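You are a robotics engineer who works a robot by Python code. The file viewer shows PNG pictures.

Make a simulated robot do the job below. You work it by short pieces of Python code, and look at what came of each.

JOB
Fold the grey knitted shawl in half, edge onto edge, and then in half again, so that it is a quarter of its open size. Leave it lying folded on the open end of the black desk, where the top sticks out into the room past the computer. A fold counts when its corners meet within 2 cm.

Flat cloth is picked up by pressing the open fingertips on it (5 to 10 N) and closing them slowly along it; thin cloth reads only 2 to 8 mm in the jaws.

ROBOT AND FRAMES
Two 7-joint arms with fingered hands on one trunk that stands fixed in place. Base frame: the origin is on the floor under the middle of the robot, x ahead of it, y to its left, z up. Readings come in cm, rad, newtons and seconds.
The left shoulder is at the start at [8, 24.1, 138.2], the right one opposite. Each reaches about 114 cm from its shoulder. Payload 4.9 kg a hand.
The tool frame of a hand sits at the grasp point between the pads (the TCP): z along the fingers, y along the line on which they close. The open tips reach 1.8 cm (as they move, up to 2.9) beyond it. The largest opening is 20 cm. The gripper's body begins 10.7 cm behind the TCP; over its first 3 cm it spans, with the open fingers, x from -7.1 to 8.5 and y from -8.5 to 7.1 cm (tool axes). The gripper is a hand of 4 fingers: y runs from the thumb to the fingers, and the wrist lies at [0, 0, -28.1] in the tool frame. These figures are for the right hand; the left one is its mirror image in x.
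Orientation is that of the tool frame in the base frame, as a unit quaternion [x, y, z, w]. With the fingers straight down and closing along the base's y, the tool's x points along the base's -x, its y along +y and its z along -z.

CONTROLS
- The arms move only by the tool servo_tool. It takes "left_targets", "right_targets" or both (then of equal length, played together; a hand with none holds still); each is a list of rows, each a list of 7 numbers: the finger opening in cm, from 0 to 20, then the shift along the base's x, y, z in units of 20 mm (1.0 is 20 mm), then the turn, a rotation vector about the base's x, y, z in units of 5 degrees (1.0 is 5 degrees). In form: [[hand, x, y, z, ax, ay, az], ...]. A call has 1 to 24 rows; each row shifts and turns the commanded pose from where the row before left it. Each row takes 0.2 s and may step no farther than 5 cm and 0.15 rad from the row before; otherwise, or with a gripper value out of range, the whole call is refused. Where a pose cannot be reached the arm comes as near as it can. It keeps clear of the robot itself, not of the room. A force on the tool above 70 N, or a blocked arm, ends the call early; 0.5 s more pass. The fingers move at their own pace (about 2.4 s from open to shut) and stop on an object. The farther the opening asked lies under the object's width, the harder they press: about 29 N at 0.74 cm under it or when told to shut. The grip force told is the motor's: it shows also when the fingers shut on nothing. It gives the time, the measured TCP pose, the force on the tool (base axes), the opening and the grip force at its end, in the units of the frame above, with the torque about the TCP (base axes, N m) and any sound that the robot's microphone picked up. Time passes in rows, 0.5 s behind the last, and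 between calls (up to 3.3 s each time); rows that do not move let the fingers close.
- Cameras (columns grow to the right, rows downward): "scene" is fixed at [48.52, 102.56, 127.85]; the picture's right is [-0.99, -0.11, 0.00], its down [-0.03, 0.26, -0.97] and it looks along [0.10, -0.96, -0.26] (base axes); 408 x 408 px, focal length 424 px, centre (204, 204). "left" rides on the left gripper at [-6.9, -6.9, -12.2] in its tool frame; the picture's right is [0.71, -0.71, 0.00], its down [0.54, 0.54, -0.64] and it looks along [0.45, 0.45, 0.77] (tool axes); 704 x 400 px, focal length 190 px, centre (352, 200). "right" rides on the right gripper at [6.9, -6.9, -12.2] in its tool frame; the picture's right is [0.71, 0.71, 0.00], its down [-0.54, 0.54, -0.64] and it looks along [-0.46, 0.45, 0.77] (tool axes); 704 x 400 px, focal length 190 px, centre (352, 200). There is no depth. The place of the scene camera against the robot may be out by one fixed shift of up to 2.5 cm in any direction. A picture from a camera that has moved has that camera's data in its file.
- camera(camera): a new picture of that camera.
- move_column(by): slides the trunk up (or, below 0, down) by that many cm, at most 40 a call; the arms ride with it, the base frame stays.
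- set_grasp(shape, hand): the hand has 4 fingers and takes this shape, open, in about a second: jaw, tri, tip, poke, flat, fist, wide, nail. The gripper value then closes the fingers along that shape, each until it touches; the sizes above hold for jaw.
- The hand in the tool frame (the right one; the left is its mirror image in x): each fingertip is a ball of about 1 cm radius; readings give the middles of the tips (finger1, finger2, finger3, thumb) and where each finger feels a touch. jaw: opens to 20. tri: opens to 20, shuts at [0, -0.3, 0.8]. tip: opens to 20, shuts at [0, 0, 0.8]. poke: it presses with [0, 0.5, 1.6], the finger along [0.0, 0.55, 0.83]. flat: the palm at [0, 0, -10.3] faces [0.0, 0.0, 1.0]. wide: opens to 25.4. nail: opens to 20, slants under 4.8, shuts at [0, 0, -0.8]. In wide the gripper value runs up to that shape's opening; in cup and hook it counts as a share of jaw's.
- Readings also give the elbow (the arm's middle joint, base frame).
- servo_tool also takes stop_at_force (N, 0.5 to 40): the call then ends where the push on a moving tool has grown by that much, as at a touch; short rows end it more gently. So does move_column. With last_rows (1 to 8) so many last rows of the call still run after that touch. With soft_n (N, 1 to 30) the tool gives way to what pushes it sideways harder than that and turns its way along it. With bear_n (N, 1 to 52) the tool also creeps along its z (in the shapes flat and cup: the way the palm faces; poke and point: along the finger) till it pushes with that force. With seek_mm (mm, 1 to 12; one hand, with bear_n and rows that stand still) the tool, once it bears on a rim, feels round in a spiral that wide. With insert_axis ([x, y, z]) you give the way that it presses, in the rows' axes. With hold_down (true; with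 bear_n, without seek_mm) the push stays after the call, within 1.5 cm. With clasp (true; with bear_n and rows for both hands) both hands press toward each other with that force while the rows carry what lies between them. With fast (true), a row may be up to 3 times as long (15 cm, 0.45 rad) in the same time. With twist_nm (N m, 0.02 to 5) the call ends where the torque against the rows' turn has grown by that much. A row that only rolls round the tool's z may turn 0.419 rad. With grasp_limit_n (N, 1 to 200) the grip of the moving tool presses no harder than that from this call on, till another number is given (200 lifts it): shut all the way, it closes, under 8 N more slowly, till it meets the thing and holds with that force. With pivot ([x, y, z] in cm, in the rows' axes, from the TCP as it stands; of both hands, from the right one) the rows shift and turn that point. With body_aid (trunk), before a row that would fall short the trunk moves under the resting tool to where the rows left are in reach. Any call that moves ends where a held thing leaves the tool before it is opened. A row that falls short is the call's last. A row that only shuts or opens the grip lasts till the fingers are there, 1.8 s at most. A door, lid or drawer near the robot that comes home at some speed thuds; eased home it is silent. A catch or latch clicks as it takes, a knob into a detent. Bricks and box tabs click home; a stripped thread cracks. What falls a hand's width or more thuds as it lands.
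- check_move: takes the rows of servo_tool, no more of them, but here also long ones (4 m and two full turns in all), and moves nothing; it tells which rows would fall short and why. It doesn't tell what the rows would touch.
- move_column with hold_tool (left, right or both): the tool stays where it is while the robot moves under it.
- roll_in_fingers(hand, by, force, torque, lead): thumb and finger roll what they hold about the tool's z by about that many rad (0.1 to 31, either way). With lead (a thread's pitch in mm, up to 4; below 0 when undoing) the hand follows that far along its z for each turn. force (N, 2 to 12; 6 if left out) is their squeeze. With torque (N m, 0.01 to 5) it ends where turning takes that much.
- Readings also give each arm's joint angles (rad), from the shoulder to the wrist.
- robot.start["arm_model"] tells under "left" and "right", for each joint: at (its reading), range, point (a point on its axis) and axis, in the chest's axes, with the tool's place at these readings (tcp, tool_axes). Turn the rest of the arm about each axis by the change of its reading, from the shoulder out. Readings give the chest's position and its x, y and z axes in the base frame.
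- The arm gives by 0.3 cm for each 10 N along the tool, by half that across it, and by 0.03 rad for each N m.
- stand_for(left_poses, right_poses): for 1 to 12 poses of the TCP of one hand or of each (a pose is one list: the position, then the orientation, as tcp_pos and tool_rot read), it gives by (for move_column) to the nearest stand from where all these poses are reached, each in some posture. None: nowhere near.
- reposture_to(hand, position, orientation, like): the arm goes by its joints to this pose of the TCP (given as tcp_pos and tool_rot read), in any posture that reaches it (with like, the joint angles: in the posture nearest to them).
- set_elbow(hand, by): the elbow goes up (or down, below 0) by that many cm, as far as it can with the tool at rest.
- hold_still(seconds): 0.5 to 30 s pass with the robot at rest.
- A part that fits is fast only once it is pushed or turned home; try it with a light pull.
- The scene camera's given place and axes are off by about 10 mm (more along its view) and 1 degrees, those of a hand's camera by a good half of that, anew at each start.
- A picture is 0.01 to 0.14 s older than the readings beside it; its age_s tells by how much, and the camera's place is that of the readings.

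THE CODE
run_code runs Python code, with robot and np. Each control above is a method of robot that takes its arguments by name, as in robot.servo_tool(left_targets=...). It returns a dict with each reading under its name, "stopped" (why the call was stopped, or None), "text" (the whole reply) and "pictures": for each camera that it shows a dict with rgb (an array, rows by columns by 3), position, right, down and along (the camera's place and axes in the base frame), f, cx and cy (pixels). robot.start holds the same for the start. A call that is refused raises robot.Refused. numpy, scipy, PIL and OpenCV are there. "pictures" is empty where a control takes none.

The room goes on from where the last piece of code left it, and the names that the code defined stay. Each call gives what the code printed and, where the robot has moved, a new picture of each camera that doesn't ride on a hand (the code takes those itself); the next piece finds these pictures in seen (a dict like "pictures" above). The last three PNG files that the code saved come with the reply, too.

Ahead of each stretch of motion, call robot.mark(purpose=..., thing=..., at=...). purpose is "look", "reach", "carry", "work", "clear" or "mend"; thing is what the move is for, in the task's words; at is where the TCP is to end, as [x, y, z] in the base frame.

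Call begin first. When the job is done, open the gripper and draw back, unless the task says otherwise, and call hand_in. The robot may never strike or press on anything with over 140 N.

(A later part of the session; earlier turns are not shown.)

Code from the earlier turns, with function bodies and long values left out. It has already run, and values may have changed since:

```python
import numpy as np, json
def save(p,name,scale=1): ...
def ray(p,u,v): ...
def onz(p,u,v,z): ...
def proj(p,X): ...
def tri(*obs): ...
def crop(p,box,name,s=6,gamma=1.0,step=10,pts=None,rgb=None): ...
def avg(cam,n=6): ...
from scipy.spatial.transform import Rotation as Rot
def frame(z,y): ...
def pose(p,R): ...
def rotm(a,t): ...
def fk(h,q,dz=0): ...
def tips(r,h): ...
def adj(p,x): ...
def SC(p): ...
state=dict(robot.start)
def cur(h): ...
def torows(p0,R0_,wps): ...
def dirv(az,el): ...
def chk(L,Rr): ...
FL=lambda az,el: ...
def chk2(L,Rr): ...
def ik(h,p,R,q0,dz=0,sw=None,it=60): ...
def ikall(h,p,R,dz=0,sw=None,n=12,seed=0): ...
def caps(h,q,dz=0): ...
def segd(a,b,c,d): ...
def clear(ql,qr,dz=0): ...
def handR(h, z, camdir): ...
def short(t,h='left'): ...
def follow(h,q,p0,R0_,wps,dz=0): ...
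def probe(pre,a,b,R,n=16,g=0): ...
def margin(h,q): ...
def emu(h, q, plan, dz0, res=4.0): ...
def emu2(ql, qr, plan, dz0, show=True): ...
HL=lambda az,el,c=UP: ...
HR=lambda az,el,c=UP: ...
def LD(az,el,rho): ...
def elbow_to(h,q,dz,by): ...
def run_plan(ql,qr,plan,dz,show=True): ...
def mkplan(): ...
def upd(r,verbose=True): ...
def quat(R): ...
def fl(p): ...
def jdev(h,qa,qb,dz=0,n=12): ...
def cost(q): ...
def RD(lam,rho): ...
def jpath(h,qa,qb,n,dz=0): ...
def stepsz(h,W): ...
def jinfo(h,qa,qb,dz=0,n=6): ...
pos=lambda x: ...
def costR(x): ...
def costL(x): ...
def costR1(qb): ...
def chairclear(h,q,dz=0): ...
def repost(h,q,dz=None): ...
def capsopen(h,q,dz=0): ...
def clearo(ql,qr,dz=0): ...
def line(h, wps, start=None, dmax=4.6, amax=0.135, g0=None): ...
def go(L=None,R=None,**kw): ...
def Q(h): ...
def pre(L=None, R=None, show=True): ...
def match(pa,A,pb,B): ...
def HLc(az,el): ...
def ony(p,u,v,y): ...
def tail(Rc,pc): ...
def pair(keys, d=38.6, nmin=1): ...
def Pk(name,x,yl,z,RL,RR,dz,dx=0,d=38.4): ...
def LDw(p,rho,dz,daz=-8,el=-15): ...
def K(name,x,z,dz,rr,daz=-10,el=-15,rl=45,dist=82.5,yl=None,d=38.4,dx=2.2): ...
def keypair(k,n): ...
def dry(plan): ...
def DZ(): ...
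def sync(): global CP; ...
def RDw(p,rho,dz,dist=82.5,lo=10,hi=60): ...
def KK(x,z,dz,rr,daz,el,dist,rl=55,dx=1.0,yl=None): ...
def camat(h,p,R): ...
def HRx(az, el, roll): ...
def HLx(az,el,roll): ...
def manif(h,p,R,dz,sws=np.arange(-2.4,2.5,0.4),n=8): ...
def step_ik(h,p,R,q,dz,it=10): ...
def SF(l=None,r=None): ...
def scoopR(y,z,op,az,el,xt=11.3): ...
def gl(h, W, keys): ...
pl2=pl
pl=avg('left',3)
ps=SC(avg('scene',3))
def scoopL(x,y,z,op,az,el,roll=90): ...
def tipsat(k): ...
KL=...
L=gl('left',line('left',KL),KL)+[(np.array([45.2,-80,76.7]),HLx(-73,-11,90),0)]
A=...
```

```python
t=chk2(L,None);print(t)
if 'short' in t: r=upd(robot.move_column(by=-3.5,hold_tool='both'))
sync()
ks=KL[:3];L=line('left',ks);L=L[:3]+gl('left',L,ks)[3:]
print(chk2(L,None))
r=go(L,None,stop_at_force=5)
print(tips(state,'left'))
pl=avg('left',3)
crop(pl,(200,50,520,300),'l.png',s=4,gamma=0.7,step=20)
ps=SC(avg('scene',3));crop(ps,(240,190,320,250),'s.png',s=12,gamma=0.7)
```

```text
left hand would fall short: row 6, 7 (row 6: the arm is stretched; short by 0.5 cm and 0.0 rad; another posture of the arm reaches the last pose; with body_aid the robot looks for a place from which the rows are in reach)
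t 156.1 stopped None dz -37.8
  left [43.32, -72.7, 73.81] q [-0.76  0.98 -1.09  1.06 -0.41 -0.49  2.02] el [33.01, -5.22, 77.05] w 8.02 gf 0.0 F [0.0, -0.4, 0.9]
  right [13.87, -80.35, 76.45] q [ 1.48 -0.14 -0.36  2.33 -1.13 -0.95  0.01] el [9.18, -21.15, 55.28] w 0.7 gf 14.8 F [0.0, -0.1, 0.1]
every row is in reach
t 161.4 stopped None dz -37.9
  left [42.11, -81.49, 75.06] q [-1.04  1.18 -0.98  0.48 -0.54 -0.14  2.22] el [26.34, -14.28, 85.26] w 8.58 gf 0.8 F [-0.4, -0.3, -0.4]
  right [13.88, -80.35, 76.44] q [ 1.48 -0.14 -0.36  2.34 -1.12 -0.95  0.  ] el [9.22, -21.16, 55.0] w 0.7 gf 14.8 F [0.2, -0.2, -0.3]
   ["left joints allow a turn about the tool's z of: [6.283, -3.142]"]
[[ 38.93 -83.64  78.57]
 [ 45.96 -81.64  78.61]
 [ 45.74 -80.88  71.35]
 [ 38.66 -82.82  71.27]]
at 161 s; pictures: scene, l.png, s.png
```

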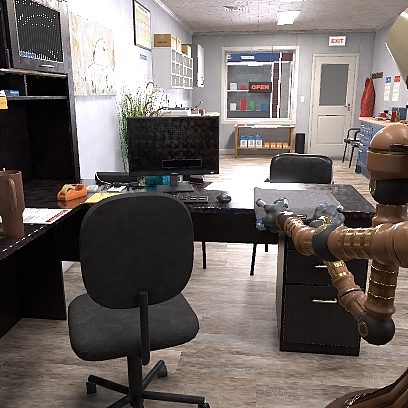

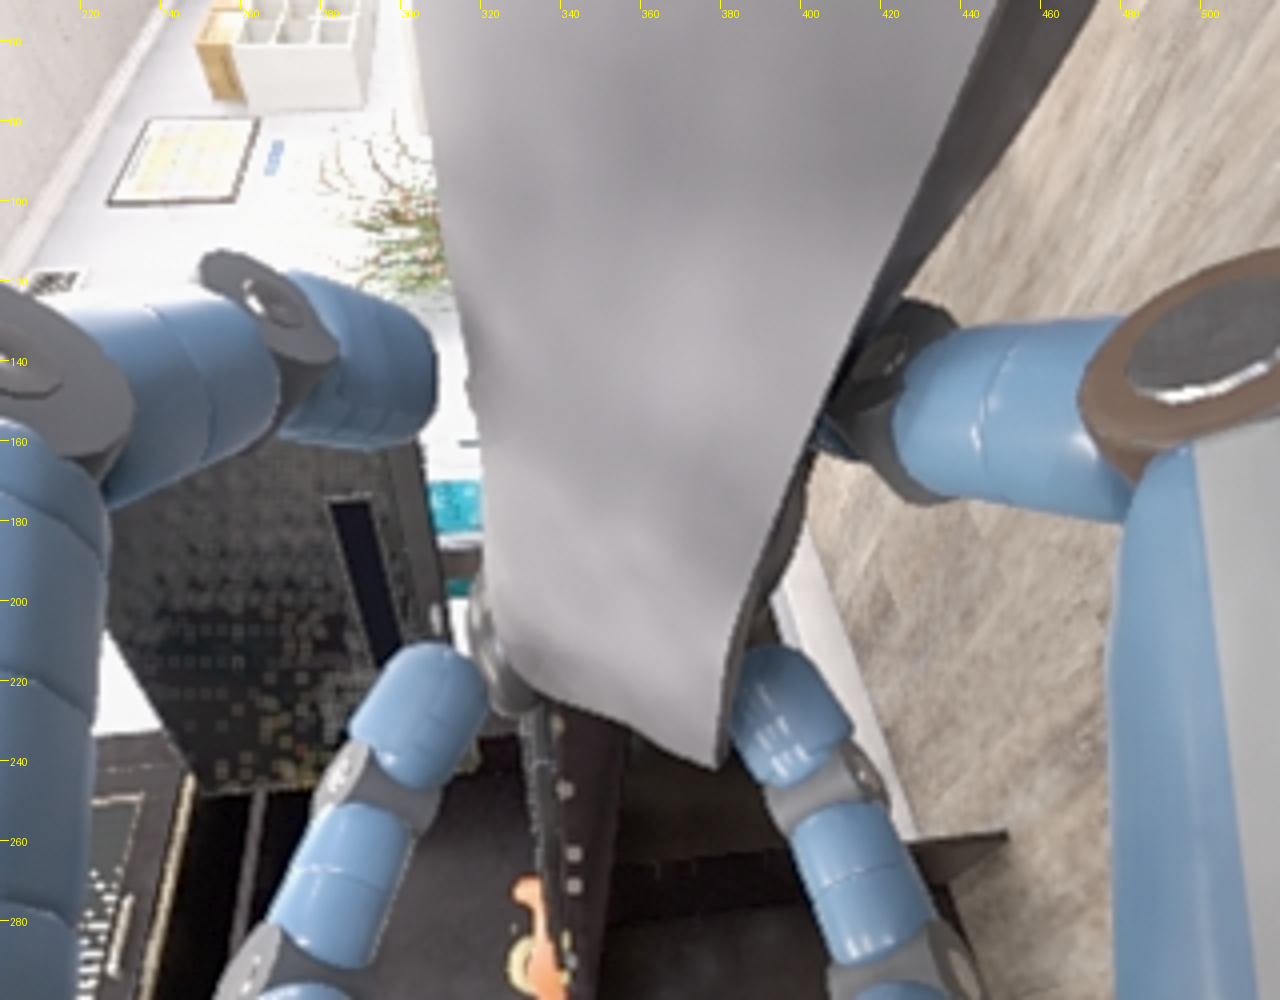

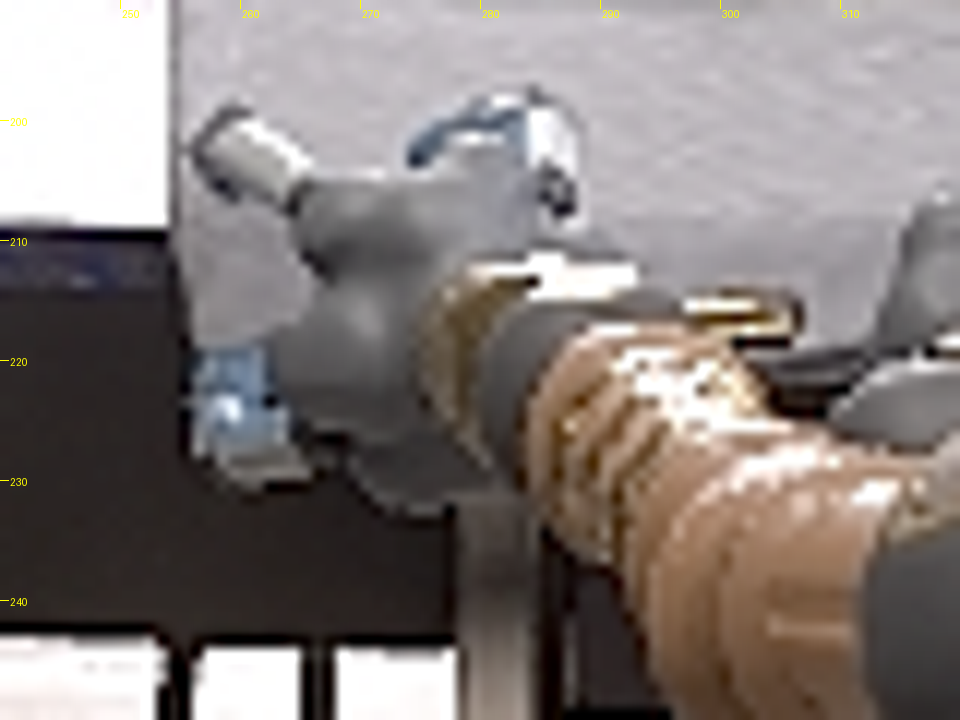

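```python
sync()
ks=[scoopL(45.5,-80.3,71.9,9,-76,-7)+(2,),scoopL(45.0,-79.6,73.1,9,-78,-8)+(2,),scoopL(44.9,-80.0,74.1,9,-79,-9)+(2,)]
for k in ks:print(k[0].round(1),tipsat(k).round(1).tolist())
L=line('left',ks);t=chk2(L,None);print(t)
if 'short' not in t:
    r=go(L,None,stop_at_force=5)
    print(tips(state,'left'))
    pl=avg('left',3)
    crop(pl,(200,50,520,300),'l.png',s=4,gamma=0.7,step=20,pts=[proj(pl,t) for t in tips(state,'left')])
    ps=SC(avg('scene',3));crop(ps,(240,190,320,250),'s.png',s=12,gamma=0.7)
```

```text
[ 41.6 -80.9  75.9] [[45.5, -80.3, 71.9], [45.7, -81.2, 79.6], [38.2, -83.1, 79.6], [38.0, -82.2, 71.9]]
[ 41.1 -80.2  77.1] [[45.0, -79.6, 73.1], [45.2, -80.7, 80.8], [37.6, -82.3, 80.8], [37.4, -81.2, 73.1]]
[ 41.  -80.6  78.1] [[44.9, -80.0, 74.1], [45.1, -81.2, 81.8], [37.5, -82.7, 81.8], [37.3, -81.5, 74.1]]
every row is in reach
t 164.0 stopped None dz -37.9
  left [41.08, -80.46, 77.96] q [-0.89  1.28 -1.38  0.69 -0.05 -0.2   2.1 ] el [32.08, -11.85, 88.29] w 9.18 gf 0.0 F [0.1, -0.1, 0.0]
  right [13.86, -80.36, 76.42] q [ 1.48 -0.14 -0.36  2.34 -1.12 -0.95  0.  ] el [9.22, -21.16, 55.0] w 0.7 gf 14.8 F [0.4, 0.1, -0.7]
   ["left joints allow a turn about the tool's z of: [6.283, -2.967]"]
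[[ 37.55 -82.55  81.79]
 [ 45.17 -81.1   81.68]
 [ 44.9  -79.9   73.98]
 [ 37.29 -81.37  73.97]]
at 164 s; pictures: scene, l.png, s.png
```

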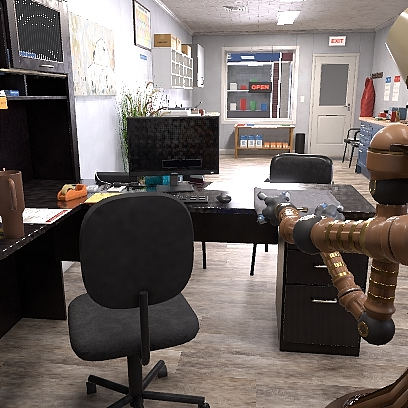

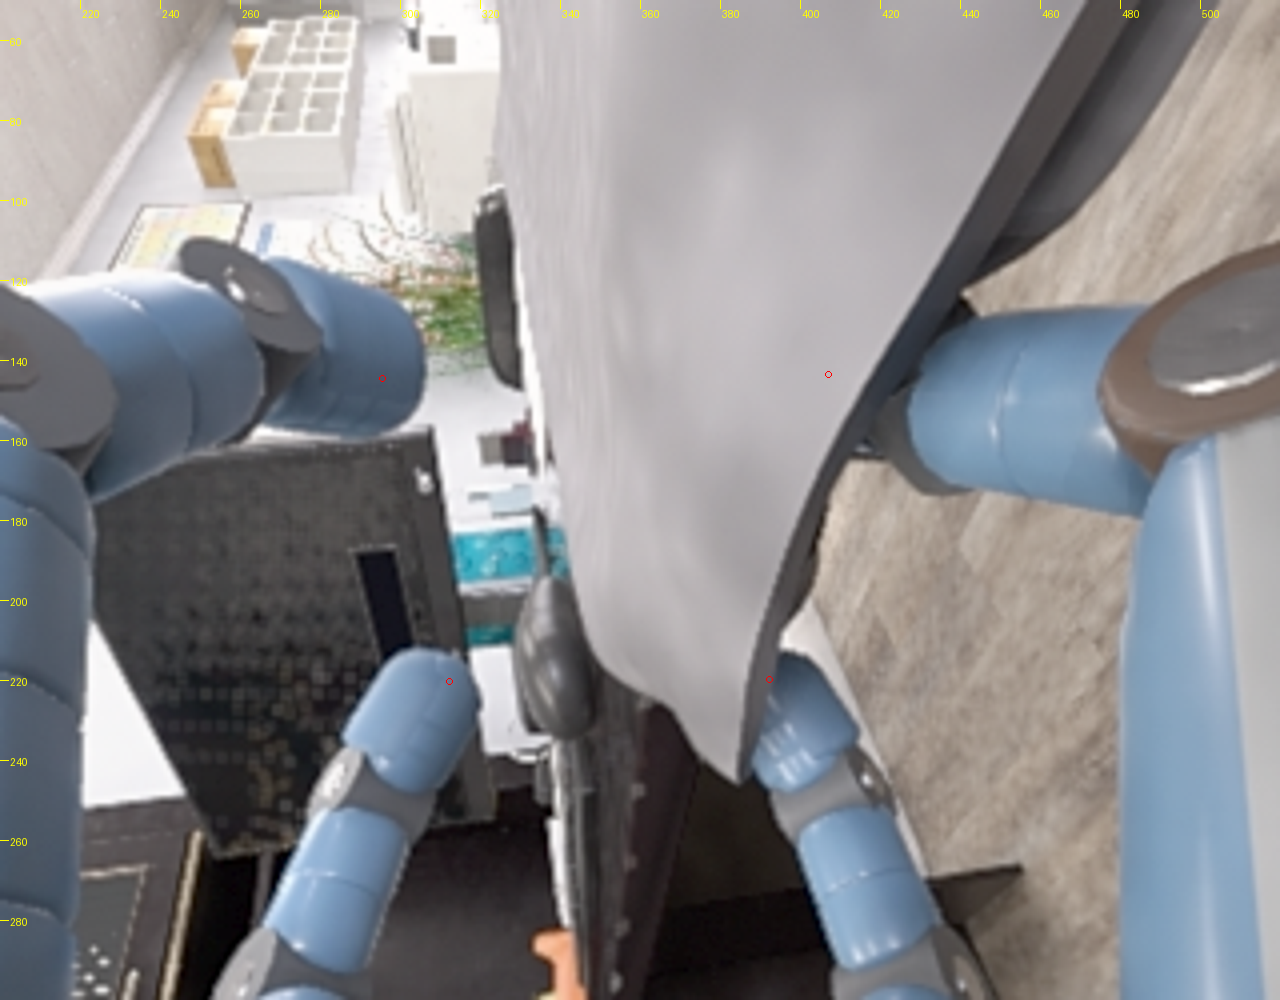

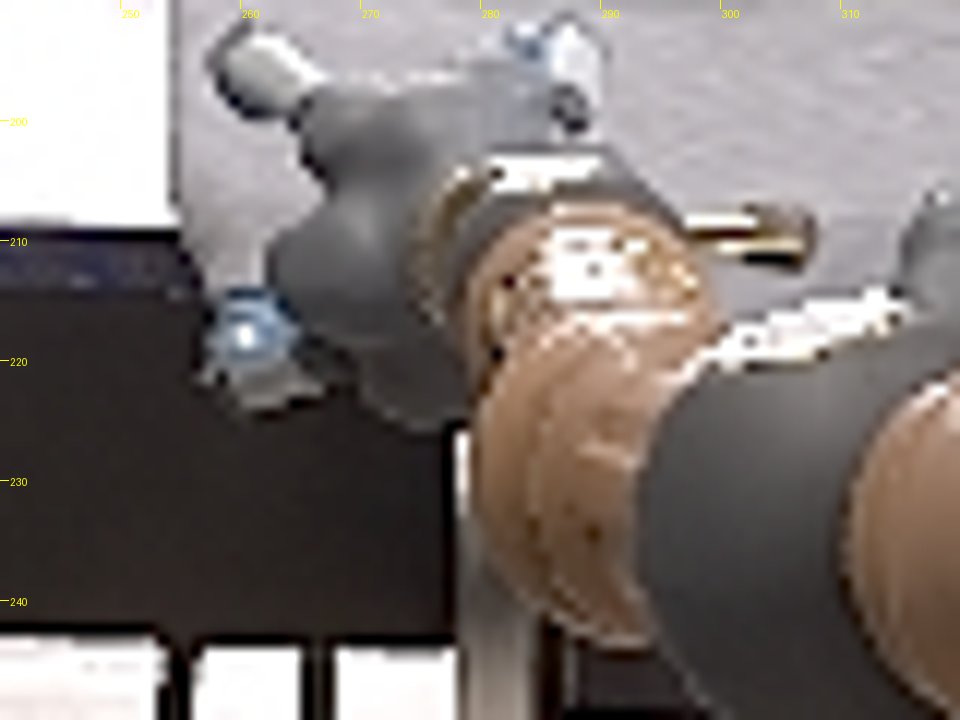

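```python
print([onz(pl,384,245,z).round(1) for z in (74.5,75,75.5)],[onz(pl,u,v,75.3).round(1) for u,v in((388,215),(396,190),(410,160))])
p0,R0=cur('left');p1=np.array([44.0,-80.6,76.5]);R1=HLx(-77,-11,90)
L=line('left',[(p1,R1,0,11)]);L=[(p0,R0,0)]+L+[L[-1]]*3
t=chk2(L,None);print(t)
if 'short' not in t:
    r=go(L,None)
    print(tips(state,'left'))
    pl=avg('left',3)
    crop(pl,(250,100,470,280),'l.png',s=6,gamma=0.7,step=20,pts=[proj(pl,t) for t in tips(state,'left')])
    ps=SC(avg('scene',3));crop(ps,(240,170,380,260),'s.png',s=8,gamma=0.7)
```

```text
[array([ 48.4, -79. ,  74.5]), array([ 46.6, -78.2,  75. ]), array([ 44.8, -77.4,  75.5])] [array([ 42. , -78.6,  75.3]), array([ 39. , -78.6,  75.3]), array([ 36. , -78.1,  75.3])]
every row is in reach
t 167.7 stopped None dz -37.9
  left [44.01, -80.69, 76.44] q [-0.94  1.32 -1.45  0.55  0.05 -0.15  2.09] el [30.34, -13.44, 89.61] w 0.77 gf 0.5 F [-1.8, 1.3, 0.5]
  right [13.92, -80.54, 76.33] q [ 1.48 -0.14 -0.36  2.34 -1.12 -0.95  0.  ] el [9.22, -21.16, 55.0] w 0.7 gf 14.8 F [1.2, 0.0, 0.7]
   ["left joints allow a turn about the tool's z of: [6.283, -2.967]"]
[[ 43.04 -82.15  77.47]
 [ 45.15 -81.69  77.5 ]
 [ 45.08 -81.24  75.24]
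 [ 42.84 -81.69  74.93]]
at 168 s; pictures: scene, l.png, s.png
```

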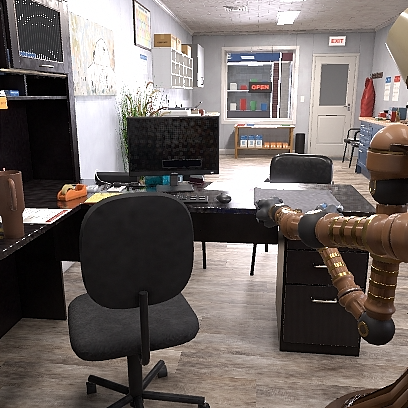

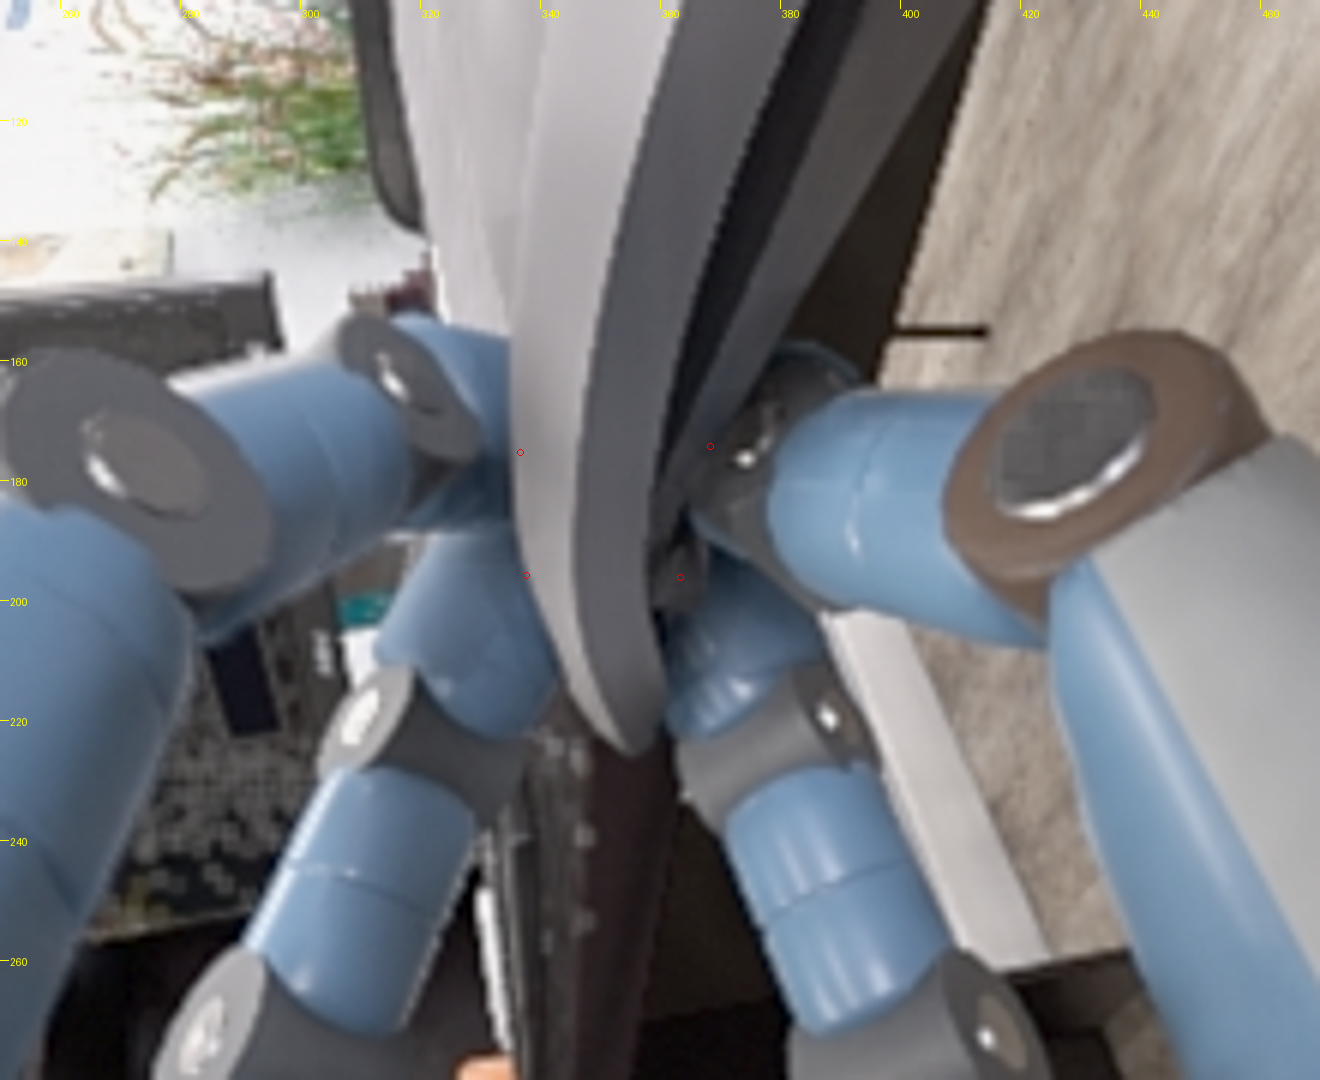

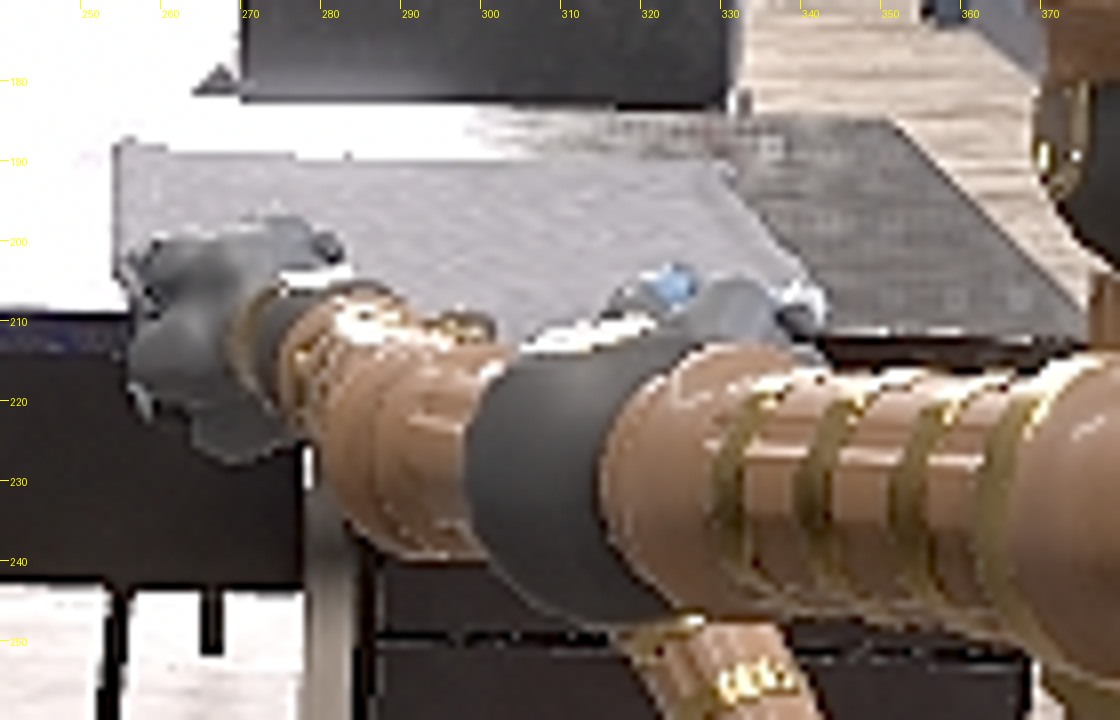

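```python
r=upd(robot.hold_still(seconds=0.5));sync();print(tips(state,'left'))
def trunkclear(q,dz,h='left'):
    # rough trunk: a chest capsule across the shoulders and a thin column
    z=138.1+dz;C=[([0,-13,z+2],[0,13,z+2],11.5),([0,0,z-2],[0,0,z-14],10.5),([0,0,z-14],[0,0,55],5)]
    return min(round(segd(a,b,np.array(c,float),np.array(d,float))-r1-r2,1) for n,a,b,r1 in caps(h,q,dz)[2:3]+[('u',fk(h,q,dz)[2][2],fk(h,q,dz)[2][3],5)] for c,d,r2 in C)
print('first-fold pose',trunkclear(np.array([-1.09,0.97,-1.11,0.86,-0.28,-0.18,2.02]),-25.1))
qR0=np.array([1.87,1.55,-1.51,0.67,1.36,-1.31,-1.98])
for x in (4,8):
  for sh in (16,24,32):
    dz=117+sh-138.1
    for el in (-10,-20,-30):
      for az in (-92,-102):
        best=None
        for sw in (-1.6,-1.3,-1.0,-0.7):
            q,e=ik('left',[x,-83.8,117],LD(az,el,-5),[-1.1,1,sw,0.8,-0.3,-0.2,0.5],dz,sw)
            if e<0.2:
                t=fk('left',q,dz);c=min(trunkclear(q,dz),min(segd(a,b,np.array([8,-24,138.1+dz]),np.array([8,-24,149+dz]))-r1-7.5 for n,a,b,r1 in caps('left',q,dz)[1:4]))
                if best is None or c>best[0]:best=(round(c,1),q.round(2),t[2][3].round(0),t[2][5].round(0))
        print(x,sh,el,az,best)
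```

```text
t 168.2 stopped None dz -37.9
  left [43.98, -80.72, 76.42] q [-0.94  1.32 -1.45  0.55  0.05 -0.15  2.09] el [30.34, -13.44, 89.61] w 0.77 gf 15.2 F [-2.5, 0.7, -0.8]
  right [13.93, -80.55, 76.33] q [ 1.48 -0.14 -0.36  2.34 -1.12 -0.95  0.  ] el [9.22, -21.16, 55.0] w 0.7 gf 14.9 F [2.5, 1.2, 0.4]
[[ 43.29 -81.94  77.52]
 [ 44.89 -81.66  77.33]
 [ 44.86 -81.27  75.35]
 [ 43.03 -81.7   75.15]]
first-fold pose 0.3
4 16 -10 -92 (np.float64(-2.0), array([-1.18,  1.3 , -1.3 ,  0.92,  0.08, -0.5 , -2.69]), array([ 21., -18., 122.]), array([  5., -56., 122.]))
4 16 -10 -102 (np.float64(-1.6), array([-1.19,  1.19, -1.  ,  0.89,  0.52, -0.36,  2.83]), array([ 21., -17., 118.]), array([ 10., -57., 122.]))
4 16 -20 -92 (np.float64(-2.9), array([-1.19,  1.5 , -1.6 ,  0.87,  0.57, -0.53, -2.77]), array([ 21., -19., 129.]), array([  5., -57., 127.]))
4 16 -20 -102 (np.float64(-2.3), array([-1.22,  1.27, -1.  ,  0.83,  0.73, -0.55,  2.69]), array([ 20., -18., 121.]), array([  9., -58., 127.]))
4 16 -30 -92 (np.float64(-3.8), array([-1.32,  1.36, -1.  ,  0.73,  0.6 , -0.78,  2.91]), array([ 16., -20., 125.]), array([  5., -59., 131.]))
4 16 -30 -102 (np.float64(-3.5), array([-1.29,  1.37, -1.  ,  0.68,  0.89, -0.71,  2.57]), array([ 17., -20., 126.]), array([  9., -60., 131.]))
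4 24 -10 -92 (np.float64(-2.0), array([-1.22,  1.21, -1.3 ,  0.82, -0.13, -0.42, -2.53]), array([ 19., -17., 126.]), array([  5., -56., 122.]))
4 24 -10 -102 (np.float64(-1.6), array([-1.23,  1.12, -1.  ,  0.78,  0.48, -0.23,  2.83]), array([ 19., -16., 123.]), array([ 10., -57., 122.]))
4 24 -20 -92 (np.float64(-2.5), array([-1.24,  1.28, -1.3 ,  0.8 ,  0.35, -0.51, -2.93]), array([ 19., -18., 129.]), array([  5., -57., 127.]))
4 24 -20 -102 (np.float64(-2.2), array([-1.25,  1.19, -1.  ,  0.76,  0.71, -0.43,  2.65]), array([ 18., -17., 126.]), array([  9., -58., 127.]))
4 24 -30 -92 (np.float64(-3.6), array([-1.34,  1.27, -1.  ,  0.68,  0.54, -0.68,  2.93]), array([ 15., -19., 130.]), array([  5., -59., 131.]))
4 24 -30 -102 (np.float64(-3.3), array([-1.3 ,  1.29, -1.  ,  0.63,  0.87, -0.61,  2.54]), array([ 16., -19., 130.]), array([  9., -60., 131.]))
4 32 -10 -92 (np.float64(-2.6), array([-1.3 ,  1.15, -1.3 ,  0.63, -0.47, -0.31, -2.2 ]), array([ 15., -17., 131.]), array([  5., -56., 122.]))
4 32 -10 -102 (np.float64(-2.3), array([-1.27,  1.16, -1.3 ,  0.57, -0.9 , -0.06, -1.81]), array([ 17., -17., 132.]), array([ 10., -57., 122.]))
4 32 -20 -92 (np.float64(-2.8), array([-1.3 ,  1.21, -1.3 ,  0.65,  0.21, -0.38, -2.83]), array([ 16., -18., 134.]), array([  5., -57., 127.]))
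4 32 -20 -102 (np.float64(-2.5), array([-1.31,  1.14, -1.  ,  0.6 ,  0.8 , -0.28,  2.52]), array([ 16., -17., 132.]), array([  9., -58., 127.]))
4 32 -30 -92 (np.float64(-4.3), array([-1.39,  1.22, -1.  ,  0.53,  0.51, -0.53,  2.92]), array([ 12., -19., 135.]), array([  5., -59., 131.]))
4 32 -30 -102 (np.float64(-3.7), array([-1.37,  1.24, -1.  ,  0.47,  0.96, -0.46,  2.41]), array([ 14., -19., 136.]), array([  9., -60., 131.]))
8 16 -10 -92 (np.float64(-1.4), array([-1.13,  1.3 , -1.3 ,  0.93,  0.12, -0.46, -2.74]), array([ 23., -17., 122.]), array([  9., -56., 122.]))
8 16 -10 -102 (np.float64(-1.2), array([-1.15,  1.2 , -1.  ,  0.87,  0.67, -0.34,  2.69]), array([ 22., -16., 118.]), array([ 14., -57., 122.]))
8 16 -20 -92 (np.float64(-2.3), array([-1.14,  1.5 , -1.6 ,  0.88,  0.61, -0.49, -2.82]), array([ 23., -19., 129.]), array([  9., -57., 127.]))
8 16 -20 -102 (np.float64(-1.8), array([-1.18,  1.27, -1.  ,  0.82,  0.82, -0.53,  2.59]), array([ 22., -18., 122.]), array([ 13., -58., 127.]))
8 16 -30 -92 (np.float64(-3.2), array([-1.27,  1.36, -1.  ,  0.73,  0.65, -0.77,  2.85]), array([ 18., -19., 125.]), array([  9., -59., 131.]))
8 16 -30 -102 (np.float64(-3.0), array([-1.24,  1.37, -1.  ,  0.67,  0.96, -0.7 ,  2.49]), array([ 19., -19., 126.]), array([ 13., -60., 131.]))
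8 24 -10 -92 (np.float64(-1.5), array([-1.17,  1.21, -1.3 ,  0.83, -0.09, -0.37, -2.58]), array([ 21., -17., 126.]), array([  9., -56., 122.]))
8 24 -10 -102 (np.float64(-1.3), array([-1.19,  1.13, -1.  ,  0.77,  0.72, -0.21,  2.59]), array([ 21., -16., 123.]), array([ 14., -57., 122.]))
8 24 -20 -92 (np.float64(-2.3), array([-1.17,  1.4 , -1.6 ,  0.8 ,  0.45, -0.42, -2.73]), array([ 22., -18., 133.]), array([  9., -57., 127.]))
8 24 -20 -102 (np.float64(-1.8), array([-1.2 ,  1.2 , -1.  ,  0.75,  0.83, -0.42,  2.53]), array([ 20., -17., 126.]), array([ 13., -58., 127.]))
8 24 -30 -92 (np.float64(-3.0), array([-1.29,  1.27, -1.  ,  0.68,  0.59, -0.66,  2.86]), array([ 17., -19., 129.]), array([  9., -59., 131.]))
8 24 -30 -102 (np.float64(-2.9), array([-1.26,  1.29, -1.  ,  0.62,  0.95, -0.6 ,  2.44]), array([ 18., -19., 130.]), array([ 13., -60., 131.]))
8 32 -10 -92 (np.float64(-2.0), array([-1.25,  1.15, -1.3 ,  0.64, -0.48, -0.26, -2.21]), array([ 17., -17., 131.]), array([  9., -56., 122.]))
8 32 -10 -102 (np.float64(-1.9), array([-1.23,  1.17, -1.3 ,  0.56, -1.95, -0.03, -0.76]), array([ 18., -17., 132.]), array([ 14., -57., 122.]))
8 32 -20 -92 (np.float64(-2.3), array([-1.25,  1.21, -1.3 ,  0.65,  0.28, -0.35, -2.91]), array([ 18., -18., 134.]), array([  9., -57., 127.]))
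8 32 -20 -102 (np.float64(-2.1), array([-1.27,  1.15, -1.  ,  0.58,  1.  , -0.28,  2.32]), array([ 17., -17., 132.]), array([ 13., -58., 127.]))
8 32 -30 -92 (np.float64(-3.3), array([-1.34,  1.22, -1.  ,  0.54,  0.58, -0.52,  2.84]), array([ 15., -19., 135.]), array([  9., -59., 131.]))
8 32 -30 -102 (np.float64(-3.3), array([-1.33,  1.25, -1.  ,  0.45,  1.08, -0.46,  2.28]), array([ 15., -19., 136.]), array([ 13., -60., 131.]))
at 168 s; pictures: scene
```

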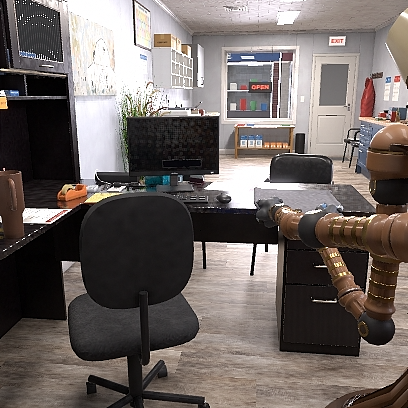

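```python
shz=138.1+DZ();print(shz)
Raway=(np.array([-22,-75,62.]),HRx(-125,0,180),0)
for below in (14,22,30):
  z=shz-below
  for el,az in ((-10,-95),(-22,-95),(-32,-95),(-22,-104)):
    xs=(20,14,10,7,4,1)
    W=[(np.array([40,-80.,z]),HLx(-76,-18,45),0),(np.array([32,-82.,z]),LD(-80,el,0),0)]+[(np.array([x,-83.8,z]),LD(az+(x-4)*0.5,el,-5),0) for x in xs]
    t=chk2(W,[Raway]*len(W));print(below,el,az,t[:230])
```

```text
100.18999999999998
14 -10 -95 left hand would fall short: row 5, 6, 7, 8 (row 5: the arm would meet the other arm; short by 1.6 cm and 0.017 rad; no clear posture reaches the last pose from here; with body_aid the robot looks for a place from which the rows ar
14 -22 -95 left hand would fall short: row 6, 7, 8 (row 6: the arm would meet the other arm; short by 3.1 cm and 0.035 rad; no clear posture reaches the last pose from here; with body_aid the robot looks for a place from which the rows are i
14 -32 -95 left hand would fall short: row 5, 6, 7, 8 (row 5: the arm would meet the other arm; short by 2.0 cm and 0.017 rad; no clear posture reaches the last pose from here; with body_aid the robot looks for a place from which the rows ar
14 -22 -104 every row is in reach
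22 -10 -95 left hand would fall short: row 4, 5, 6, 7, 8 (row 4: the arm would meet the other arm; short by 1.8 cm and 0.017 rad; no clear posture reaches the last pose from here; with body_aid the robot looks for a place from which the rows
22 -22 -95 left hand would fall short: row 5, 6, 7, 8 (row 5: the arm would meet the other arm; short by 2.8 cm and 0.017 rad; no clear posture reaches the last pose from here; with body_aid the robot looks for a place from which the rows ar
22 -32 -95 left hand would fall short: row 5, 6, 7, 8 (row 5: the arm would meet the other arm; short by 2.6 cm and 0.017 rad; no clear posture reaches the last pose from here; with body_aid the robot looks for a place from which the rows ar
22 -22 -104 left hand would fall short: row 7, 8 (row 7: the arm would meet the other arm; short by 0.9 cm and 0.0 rad; no clear posture reaches the last pose from here; with body_aid the robot looks for a place from which the rows are in rea
30 -10 -95 left hand would fall short: row 3, 4, 5, 6, 7, 8 (row 3: the arm would meet the other arm; short by 4.8 cm and 0.052 rad; no clear posture reaches the last pose from here; with body_aid the robot looks for a place from which the r
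30 -22 -95 left hand would fall short: row 4, 5, 6, 7, 8 (row 4: the arm would meet the other arm; short by 2.6 cm and 0.017 rad; no clear posture reaches the last pose from here; with body_aid the robot looks for a place from which the rows
30 -32 -95 left hand would fall short: row 3, 4, 5, 6, 7, 8 (row 3: the arm would meet the other arm; short by 0.8 cm and 0.0 rad; no clear posture reaches the last pose from here; with body_aid the robot looks for a place from which the row
30 -22 -104 left hand would fall short: row 6, 7, 8 (row 6: the arm would meet the other arm; short by 2.9 cm and 0.017 rad; no clear posture reaches the last pose from here; with body_aid the robot looks for a place from which the rows are i
at 168 s; pictures: scene
```

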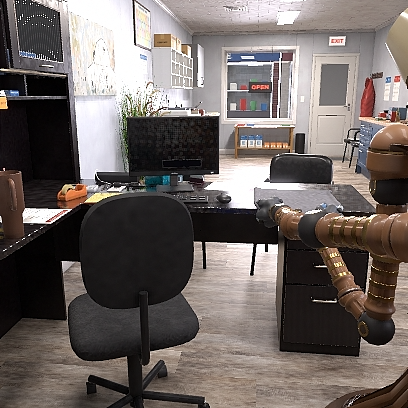

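```python
sync();d0=DZ();ql=Q('left');qr=Q('right');a0,Ra0=cur('left');b0,Rb0=cur('right')
DD=29.7;AL=np.radians(9)
def RZ(deg): return Rot.from_euler('z',deg,degrees=True).as_matrix()
def RX(deg): return Rot.from_euler('x',deg,degrees=True).as_matrix()
def turnkey(a,psi,phi,tilt,Rl):
    e=RZ(psi)@np.array([-np.cos(np.radians(tilt)),0,np.sin(np.radians(tilt))])
    Ry=Rot.from_euler('y',tilt,degrees=True).as_matrix()
    return (np.array(a,float),Rl,np.array(a)+DD*e,RZ(psi)@Ry@RX(phi)@Rb0)
def LT(th,dl,out=0):
    # left tool on a flap that rises at th deg toward +x: turned dl deg down the slope, out deg toward -x
    t=np.radians(th);u=np.array([np.cos(t),0,np.sin(t)]);n=np.array([-np.sin(t),0,np.cos(t)]);d=np.radians(dl);o=np.radians(out)
    return handR('left',np.cos(o)*(np.array([0,-1,0])*np.cos(d)-u*np.sin(d))+n*np.sin(o),u)
XL=45.2;YL=-83.6;Z0=76.4
def laykey(xb,th,dl,out,lam,rho,rll=None):
    t=np.radians(th);u=np.array([np.cos(t),0,np.sin(t)])
    a=np.array([xb,YL,Z0])+(XL-xb)*u;b=np.array([xb,YL-DD*np.cos(AL),Z0])+(XL-xb+DD*np.sin(AL))*u
    return (a,LT(th if rll is None else rll,dl,out),b,RD(lam,rho))
d1=d0+38
up=np.array([0,0,38.])
plan=[('col',a0+up,Ra0,b0+up,Rb0,d1),
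 ('t1',*turnkey([42,-80.7,121],15,20,2,HLx(-77,-16,65)),d1),
 ('t2',*turnkey([36,-81.5,122],50,45,5,HLx(-80,-22,30)),d1),
 ('t3',*turnkey([30,-83,122],90,70,9,LT(90,24,-6)),d1),
 ('elbow',0,25),
 ('m1',[15,-83.6,121],LT(90,24,8),[15,-112.9,125.6],RD(27,-8),d1),
 ('m2',[3,-83.6,120],LT(90,22,15),[3,-112.9,124.6],RD(25,-20),d1),
 ('l1',*laykey(4,88,22,14,25,-20),d1),
 ('l2',*laykey(10,78,22,10,25,-20),d1),
 ('l3',*laykey(16,70,18,0,25,-20),d1),
 ('cc',*laykey(16,70,18,0,25,-20),d1-36),
 ('l4',*laykey(24,60,12,-10,25,-20),d1-36),
 ('l5',*laykey(30,35,5,-5,25,-25),d1-36),
 ('l6',*laykey(30,15,-5,-8,25,-25),d1-36),
]
for k in plan:
    if k[0]!='elbow':print(k[0],np.round(k[1],1),np.round(k[3],1),k[2][:,2],k[4][:,2])
qa,qb=run_plan(ql,qr,plan,d0)[:2]
```

```text
col [ 44.  -80.7 114.4] [ 13.9 -80.6 114.3] [ 0.22 -0.96 -0.19] [-0.36 -0.93  0.02]
t1 [ 42.  -80.7 121. ] [ 13.3 -88.4 122. ] [ 0.22 -0.94 -0.28] [-0.13 -0.95 -0.29]
t2 [ 36.  -81.5 122. ] [  17.  -104.2  124.6] [ 0.16 -0.91 -0.37] [ 0.25 -0.75 -0.61]
t3 [ 30. -83. 122.] [  30.  -112.3  126.6] [ 0.1  -0.91 -0.4 ] [ 0.34 -0.49 -0.8 ]
m1 [ 15.  -83.6 121. ] [  15.  -112.9  125.6] [-0.14 -0.9  -0.4 ] [-0.12 -0.45 -0.88]
m2 [  3.  -83.6 120. ] [   3.  -112.9  124.6] [-0.26 -0.9  -0.36] [-0.31 -0.42 -0.85]
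l1 [  5.4 -83.6 117.6] [   5.6 -112.9  122.2] [-0.25 -0.9  -0.35] [-0.31 -0.42 -0.85]
l2 [ 17.3 -83.6 110.8] [  18.3 -112.9  115.4] [-0.25 -0.91 -0.32] [-0.31 -0.42 -0.85]
l3 [ 26.  -83.6 103.8] [  27.6 -112.9  108.2] [-0.11 -0.95 -0.29] [-0.31 -0.42 -0.85]
cc [ 26.  -83.6 103.8] [  27.6 -112.9  108.2] [-0.11 -0.95 -0.29] [-0.31 -0.42 -0.85]
l4 [ 34.6 -83.6  94.8] [  36.9 -112.9   98.8] [ 0.05 -0.96 -0.26] [-0.31 -0.42 -0.85]
l5 [ 42.5 -83.6  85.1] [  46.3 -112.9   87.8] [-0.02 -0.99 -0.12] [-0.38 -0.42 -0.82]
l6 [ 44.7 -83.6  80.3] [  49.2 -112.9   81.5] [ 0.12 -0.99 -0.11] [-0.38 -0.42 -0.82]
col     L [-0.9  1.3 -1.5  0.6  0.1 -0.1  2.1] e0.0 (0.52, 4) [ 31. -14. 127.] | R [ 1.5 -0.1 -0.4  2.3 -1.1 -1.   0. ] e0.0 (0.23, 4) [  9. -22.  93.] 2.9 ('cam', 'palm')
t1      L [-0.9  1.5 -1.6  0.7  0.6 -0.3  2.2] e0.0 (0.58, 4) [ 33. -13. 133.] | R [ 1.6  0.3 -0.3  2.4 -0.3 -1.4 -0.7] e0.0 (0.15, 4) [  9. -40.  96.] 3.3 ('cam', 'palm')
t2      L [-0.9  1.4 -1.4  0.7  0.8 -0.5  2.4] e0.0 (0.57, 7) [ 31. -14. 132.] | R [ 1.7  0.8 -0.2  1.8  0.3 -1.7 -1.3] e0.0 (0.17, 1) [  5. -59. 109.] 6.6 ('cam', 'palm')
t3      L [-1.   1.4 -1.2  0.7  0.8 -0.6  2.8] e0.0 (0.2, 7) [ 28. -16. 131.] | R [ 1.6  1.2 -0.4  1.2  0.6 -1.7 -1.8] e0.0 (0.18, 1) [  8. -67. 125.] 5.0 ('palm', 'fo')
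elbow [-1.   1.4 -1.2  0.7  0.8 -0.6  2.8] [ 28. -16. 131.] [ 1.8  1.3 -0.7  1.2  0.9 -1.5 -1.7] [  2. -68. 128.]
m1      L [-1.1  1.4 -1.2  0.8  1.  -0.5  2.5] e0.0 (0.23, 7) [ 25. -17. 130.] | R [ 1.8  1.4 -0.9  1.1  0.6 -1.7 -1.9] e0.1 (0.03, 1) [ -0. -68. 132.] 3.4 ('cam', 'fo')
m2      L [-1.2  1.3 -1.2  0.8  1.  -0.4  2.5] e0.0 (0.45, 7) [ 21. -18. 129.] | R [ 1.8  1.3 -0.6  1.1  0.3 -1.8 -2.2] e0.0 (0.03, 1) [ -1. -67. 128.] -4.9 ('cam', 'fo')
l1      L [-1.2  1.3 -1.2  0.8  1.1 -0.4  2.5] e0.0 (0.51, 7) [ 22. -18. 128.] | R [ 1.8  1.2 -0.7  1.1  0.2 -1.8 -2.2] e0.0 (0.06, 1) [  0. -67. 127.] -3.7 ('cam', 'fo')
l2      L [-1.2  1.2 -1.   0.5  1.6 -0.4  1.9] e0.0 (0.5, 4) [ 22. -17. 124.] | R [ 1.6  1.2 -0.7  1.   0.2 -1.8 -2. ] e0.0 (0.1, 1) [  8. -67. 124.] -2.3 ('cam', 'fo')
l3      L [-1.2  1.2 -0.7  0.3  1.8 -0.3  1.5] e1.5 (0.24, 4) [ 20. -17. 123.] | R [ 1.5  1.2 -0.7  0.8  0.2 -1.7 -1.9] e0.0 (0.27, 6) [ 15. -67. 124.] 3.4 ('cam', 'fo')
cc      L [-1.   1.6 -1.1  0.7  1.3 -0.5  2.7] e0.0 (0.3, 4) [ 28. -16. 103.] | R [ 1.3  1.8 -0.7  0.3  0.2 -1.7 -2.1] e0.7 (0.18, 6) [ 21. -65. 116.] -2.2 ('palm', 'up')
l4      L [-1.   1.4 -1.   0.7  1.  -0.5  3. ] e0.0 (0.03, 7) [ 29. -16.  97.] | R [ 1.2  1.7 -0.7  0.3  0.2 -1.7 -2. ] e1.4 (0.27, 4) [ 26. -65. 110.] -1.3 ('palm', 'up')
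l5      L [-1.2  1.4 -0.4  0.1  1.9 -0.4  1.7] e2.8 (0.04, 4) [ 24. -18.  97.] | R [ 1.1  1.6 -0.7  0.3  0.2 -1.6 -1.9] e4.5 (0.28, 4) [ 31. -63. 104.] 3.3 ('palm', 'fo')
l6      L [-1.2  1.3 -0.2  0.1  1.9 -0.2  1.9] e2.9 (0.03, 4) [ 24. -17.  94.] | R [ 1.1  1.5 -0.7  0.3  0.2 -1.6 -1.8] e5.5 (0.28, 4) [ 32. -63. 101.] 4.5 ('up', 'sh')
at 168 s; pictures: none, as the robot has not moved
```

```python
XL=43.0;YL=-83.2
plan=[('col',a0+up,Ra0,b0+up,Rb0,d1),
 ('t1',*turnkey([41,-80.7,121],15,20,2,HLx(-77,-16,65)),d1),
 ('t2',*turnkey([34,-81.5,121],50,48,4,HLx(-80,-22,30)),d1),
 ('t3',[26,-83.2,121],LT(90,22,-2),[26,-112.7,124],RD(16,2),d1),
 ('elbow',0,30),
 ('m1',[13,-83.2,121],LT(90,24,9),[13,-112.6,125.2],RD(24,-8),d1),
 ('m2',[1,-83.2,119.5],LT(90,22,17),[1,-112.5,124.1],RD(27,-15),d1),
 ('l1',*laykey(2,88,22,16,27,-15),d1),
 ('l2',*laykey(8,78,22,10,27,-18),d1),
 ('l3',*laykey(12,73,20,2,27,-20),d1),
 ('cc',*laykey(12,73,20,2,29,-15),d1-22),
 ('l4',*laykey(21,62,16,-6,29,-15),d1-22),
 ('cc',*laykey(21,62,16,-6,32,-10),d1-38),
 ('l5',*laykey(28,38,5,-10,32,-10),d1-38),
 ('l6',*laykey(28,18,-8,-10,32,-10),d1-38),
]
for k in plan:
    if k[0]!='elbow':print(k[0],np.round(k[1],1),np.round(k[3],1),k[2][:,2],k[4][:,2])
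qa,qb=run_plan(ql,qr,plan,d0)[:2]
```

```text
col [ 44.  -80.7 114.4] [ 13.9 -80.6 114.3] [ 0.22 -0.96 -0.19] [-0.36 -0.93  0.02]
t1 [ 41.  -80.7 121. ] [ 12.3 -88.4 122. ] [ 0.22 -0.94 -0.28] [-0.13 -0.95 -0.29]
t2 [ 34.  -81.5 121. ] [  15.  -104.2  123.1] [ 0.16 -0.91 -0.37] [ 0.22 -0.72 -0.65]
t3 [ 26.  -83.2 121. ] [  26.  -112.7  124. ] [ 0.03 -0.93 -0.37] [ 0.03 -0.28 -0.96]
m1 [ 13.  -83.2 121. ] [  13.  -112.6  125.2] [-0.16 -0.9  -0.4 ] [-0.13 -0.41 -0.9 ]
m2 [  1.  -83.2 119.5] [   1.  -112.5  124.1] [-0.29 -0.89 -0.36] [-0.23 -0.45 -0.86]
l1 [  3.4 -83.2 117.4] [   3.6 -112.5  122. ] [-0.29 -0.89 -0.35] [-0.23 -0.45 -0.86]
l2 [ 15.3 -83.2 110.6] [  16.2 -112.5  115.2] [-0.25 -0.91 -0.32] [-0.28 -0.45 -0.85]
l3 [ 21.1 -83.2 106. ] [  22.4 -112.5  110.5] [-0.13 -0.94 -0.32] [-0.3  -0.45 -0.84]
cc [ 21.1 -83.2 106. ] [  22.4 -112.5  110.5] [-0.13 -0.94 -0.32] [-0.23 -0.48 -0.84]
l4 [ 31.3 -83.2  95.8] [  33.5 -112.5   99.9] [-0.04 -0.96 -0.29] [-0.23 -0.48 -0.84]
cc [ 31.3 -83.2  95.8] [  33.5 -112.5   99.9] [-0.04 -0.96 -0.29] [-0.15 -0.53 -0.84]
l5 [ 39.8 -83.2  85.6] [  43.5 -112.5   88.5] [ 0.04 -0.98 -0.19] [-0.15 -0.53 -0.84]
l6 [ 42.3 -83.2  81. ] [  46.7 -112.5   82.5] [ 0.18 -0.98 -0.12] [-0.15 -0.53 -0.84]
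col     L [-0.9  1.3 -1.5  0.6  0.1 -0.1  2.1] e0.0 (0.52, 4) [ 31. -14. 127.] | R [ 1.5 -0.1 -0.4  2.3 -1.1 -1.   0. ] e0.0 (0.23, 4) [  9. -22.  93.] 2.9 ('cam', 'palm')
t1      L [-0.9  1.4 -1.5  0.7  0.5 -0.3  2.2] e0.0 (0.59, 4) [ 33. -13. 132.] | R [ 1.6  0.3 -0.2  2.4 -0.3 -1.4 -0.7] e0.0 (0.14, 4) [  9. -40.  96.] 3.3 ('cam', 'palm')
t2      L [-0.9  1.4 -1.3  0.8  0.7 -0.5  2.5] e0.0 (0.52, 7) [ 31. -14. 131.] | R [ 1.7  0.8 -0.2  1.8  0.3 -1.7 -1.3] e0.0 (0.16, 1) [  4. -59. 109.] 6.6 ('cam', 'palm')
t3      L [-1.   1.3 -1.2  0.8  0.8 -0.5  2.7] e0.0 (0.25, 7) [ 28. -16. 129.] | R [ 1.5  1.4 -0.5  0.7  0.5 -1.8 -2. ] e0.0 (0.16, 1) [ 12. -69. 135.] 2.1 ('palm', 'up')
elbow [-1.   1.3 -1.2  0.8  0.8 -0.5  2.7] [ 28. -16. 129.] [ 1.6  2.  -2.5  0.7  2.4 -1.2 -1.9] [ 10. -66. 154.]
m1      L [-1.1  1.4 -1.2  0.8  1.  -0.5  2.6] e0.0 (0.29, 7) [ 25. -17. 129.] | R [ 1.7  2.1 -2.5  1.   2.3 -1.  -1.9] e1.2 (0.03, 2) [  4. -64. 159.] 4.3 ('fo', 'sh')
m2      L [-1.2  1.3 -1.2  0.8  1.  -0.4  2.5] e0.1 (0.46, 7) [ 20. -18. 128.] | R [ 1.8  2.1 -2.5  1.   2.1 -0.9 -1.9] e2.3 (0.03, 2) [  0. -63. 159.] 1.2 ('fo', 'sh')
l1      L [-1.2  1.3 -1.2  0.8  1.1 -0.4  2.4] e0.0 (0.58, 7) [ 21. -18. 127.] | R [ 1.8  2.1 -2.5  1.1  2.1 -0.9 -1.8] e1.3 (0.03, 2) [  0. -63. 159.] 2.9 ('fo', 'sh')
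l2      L [-1.1  1.2 -1.1  0.6  1.5 -0.3  2.1] e0.0 (0.59, 4) [ 23. -16. 124.] | R [ 1.7  2.  -2.5  1.1  1.9 -0.9 -1.5] e0.5 (0.03, 2) [  7. -66. 155.] 4.6 ('fo', 'sh')
l3      L [-1.1  1.2 -1.1  0.5  1.5 -0.2  2.1] e0.0 (0.47, 4) [ 22. -16. 122.] | R [ 1.6  1.9 -2.5  1.   1.8 -1.  -1.5] e0.0 (0.03, 3) [ 11. -67. 151.] 8.8 ('up', 'sh')
cc      L [-1.   1.4 -1.1  0.8  1.1 -0.5  2.7] e0.0 (0.26, 7) [ 28. -16. 109.] | R [ 1.7  2.1 -2.2  1.   1.9 -1.2 -1.7] e0.0 (0.03, 2) [  7. -64. 137.] 7.4 ('fo', 'sh')
l4      L [-1.   1.3 -1.1  0.6  1.2 -0.3  2.7] e0.0 (0.23, 7) [ 28. -15. 105.] | R [ 1.5  2.  -2.3  0.9  1.8 -1.2 -1.5] e0.0 (0.07, 2) [ 15. -66. 130.] 8.6 ('fo', 'sh')
cc      L [-1.   1.5 -1.1  0.7  1.1 -0.5  2.8] e0.0 (0.16, 7) [ 30. -16.  97.] | R [ 1.5  2.1 -2.2  0.8  1.9 -1.2 -1.6] e0.0 (0.05, 2) [ 14. -64. 121.] 9.5 ('fo', 'sh')
l5      L [-1.   1.3 -0.9  0.5  1.3 -0.3  2.8] e0.0 (0.09, 7) [ 28. -15.  91.] | R [ 1.3  1.9 -2.3  0.7  1.8 -1.2 -1.5] e0.0 (0.09, 2) [ 22. -65. 113.] 10.0 ('up', 'sh')
l6      L [-1.2  1.2 -0.4  0.4  1.  -0.2  3. ] e0.0 (0.03, 7) [ 24. -17.  88.] | R [ 1.2  1.8 -2.3  0.6  1.8 -1.2 -1.5] e0.0 (0.26, 2) [ 25. -65. 108.] 7.8 ('up', 'sh')
at 168 s; pictures: none, as the robot has not moved
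```

```python
robot.mark(purpose='carry',thing='half-folded grey shawl',at=[26,-112.5,124])
r=upd(robot.move_column(by=39))
ps=SC(avg('scene',3));crop(ps,(220,90,400,250),'s.png',s=6,gamma=0.8)
pl=avg('left',2);pr=avg('right',2)
crop(pl,(0,0,704,400),'l.png',s=2,gamma=0.8,step=50)
crop(pr,(0,0,704,400),'r.png',s=2,gamma=0.8,step=50)
```

```text
t 173.7 stopped None dz 1.0
  left [44.02, -80.87, 115.26] q [-0.94  1.32 -1.44  0.56  0.07 -0.15  2.07] el [30.46, -13.3, 128.23] w 0.77 gf 15.3 F [-2.2, -0.3, -0.4]
  right [13.91, -80.54, 115.36] q [ 1.47 -0.14 -0.36  2.34 -1.12 -0.96  0.  ] el [8.95, -21.33, 94.04] w 0.7 gf 14.9 F [2.1, 0.5, -0.2]
at 174 s; pictures: scene, s.png, l.png, r.png
```

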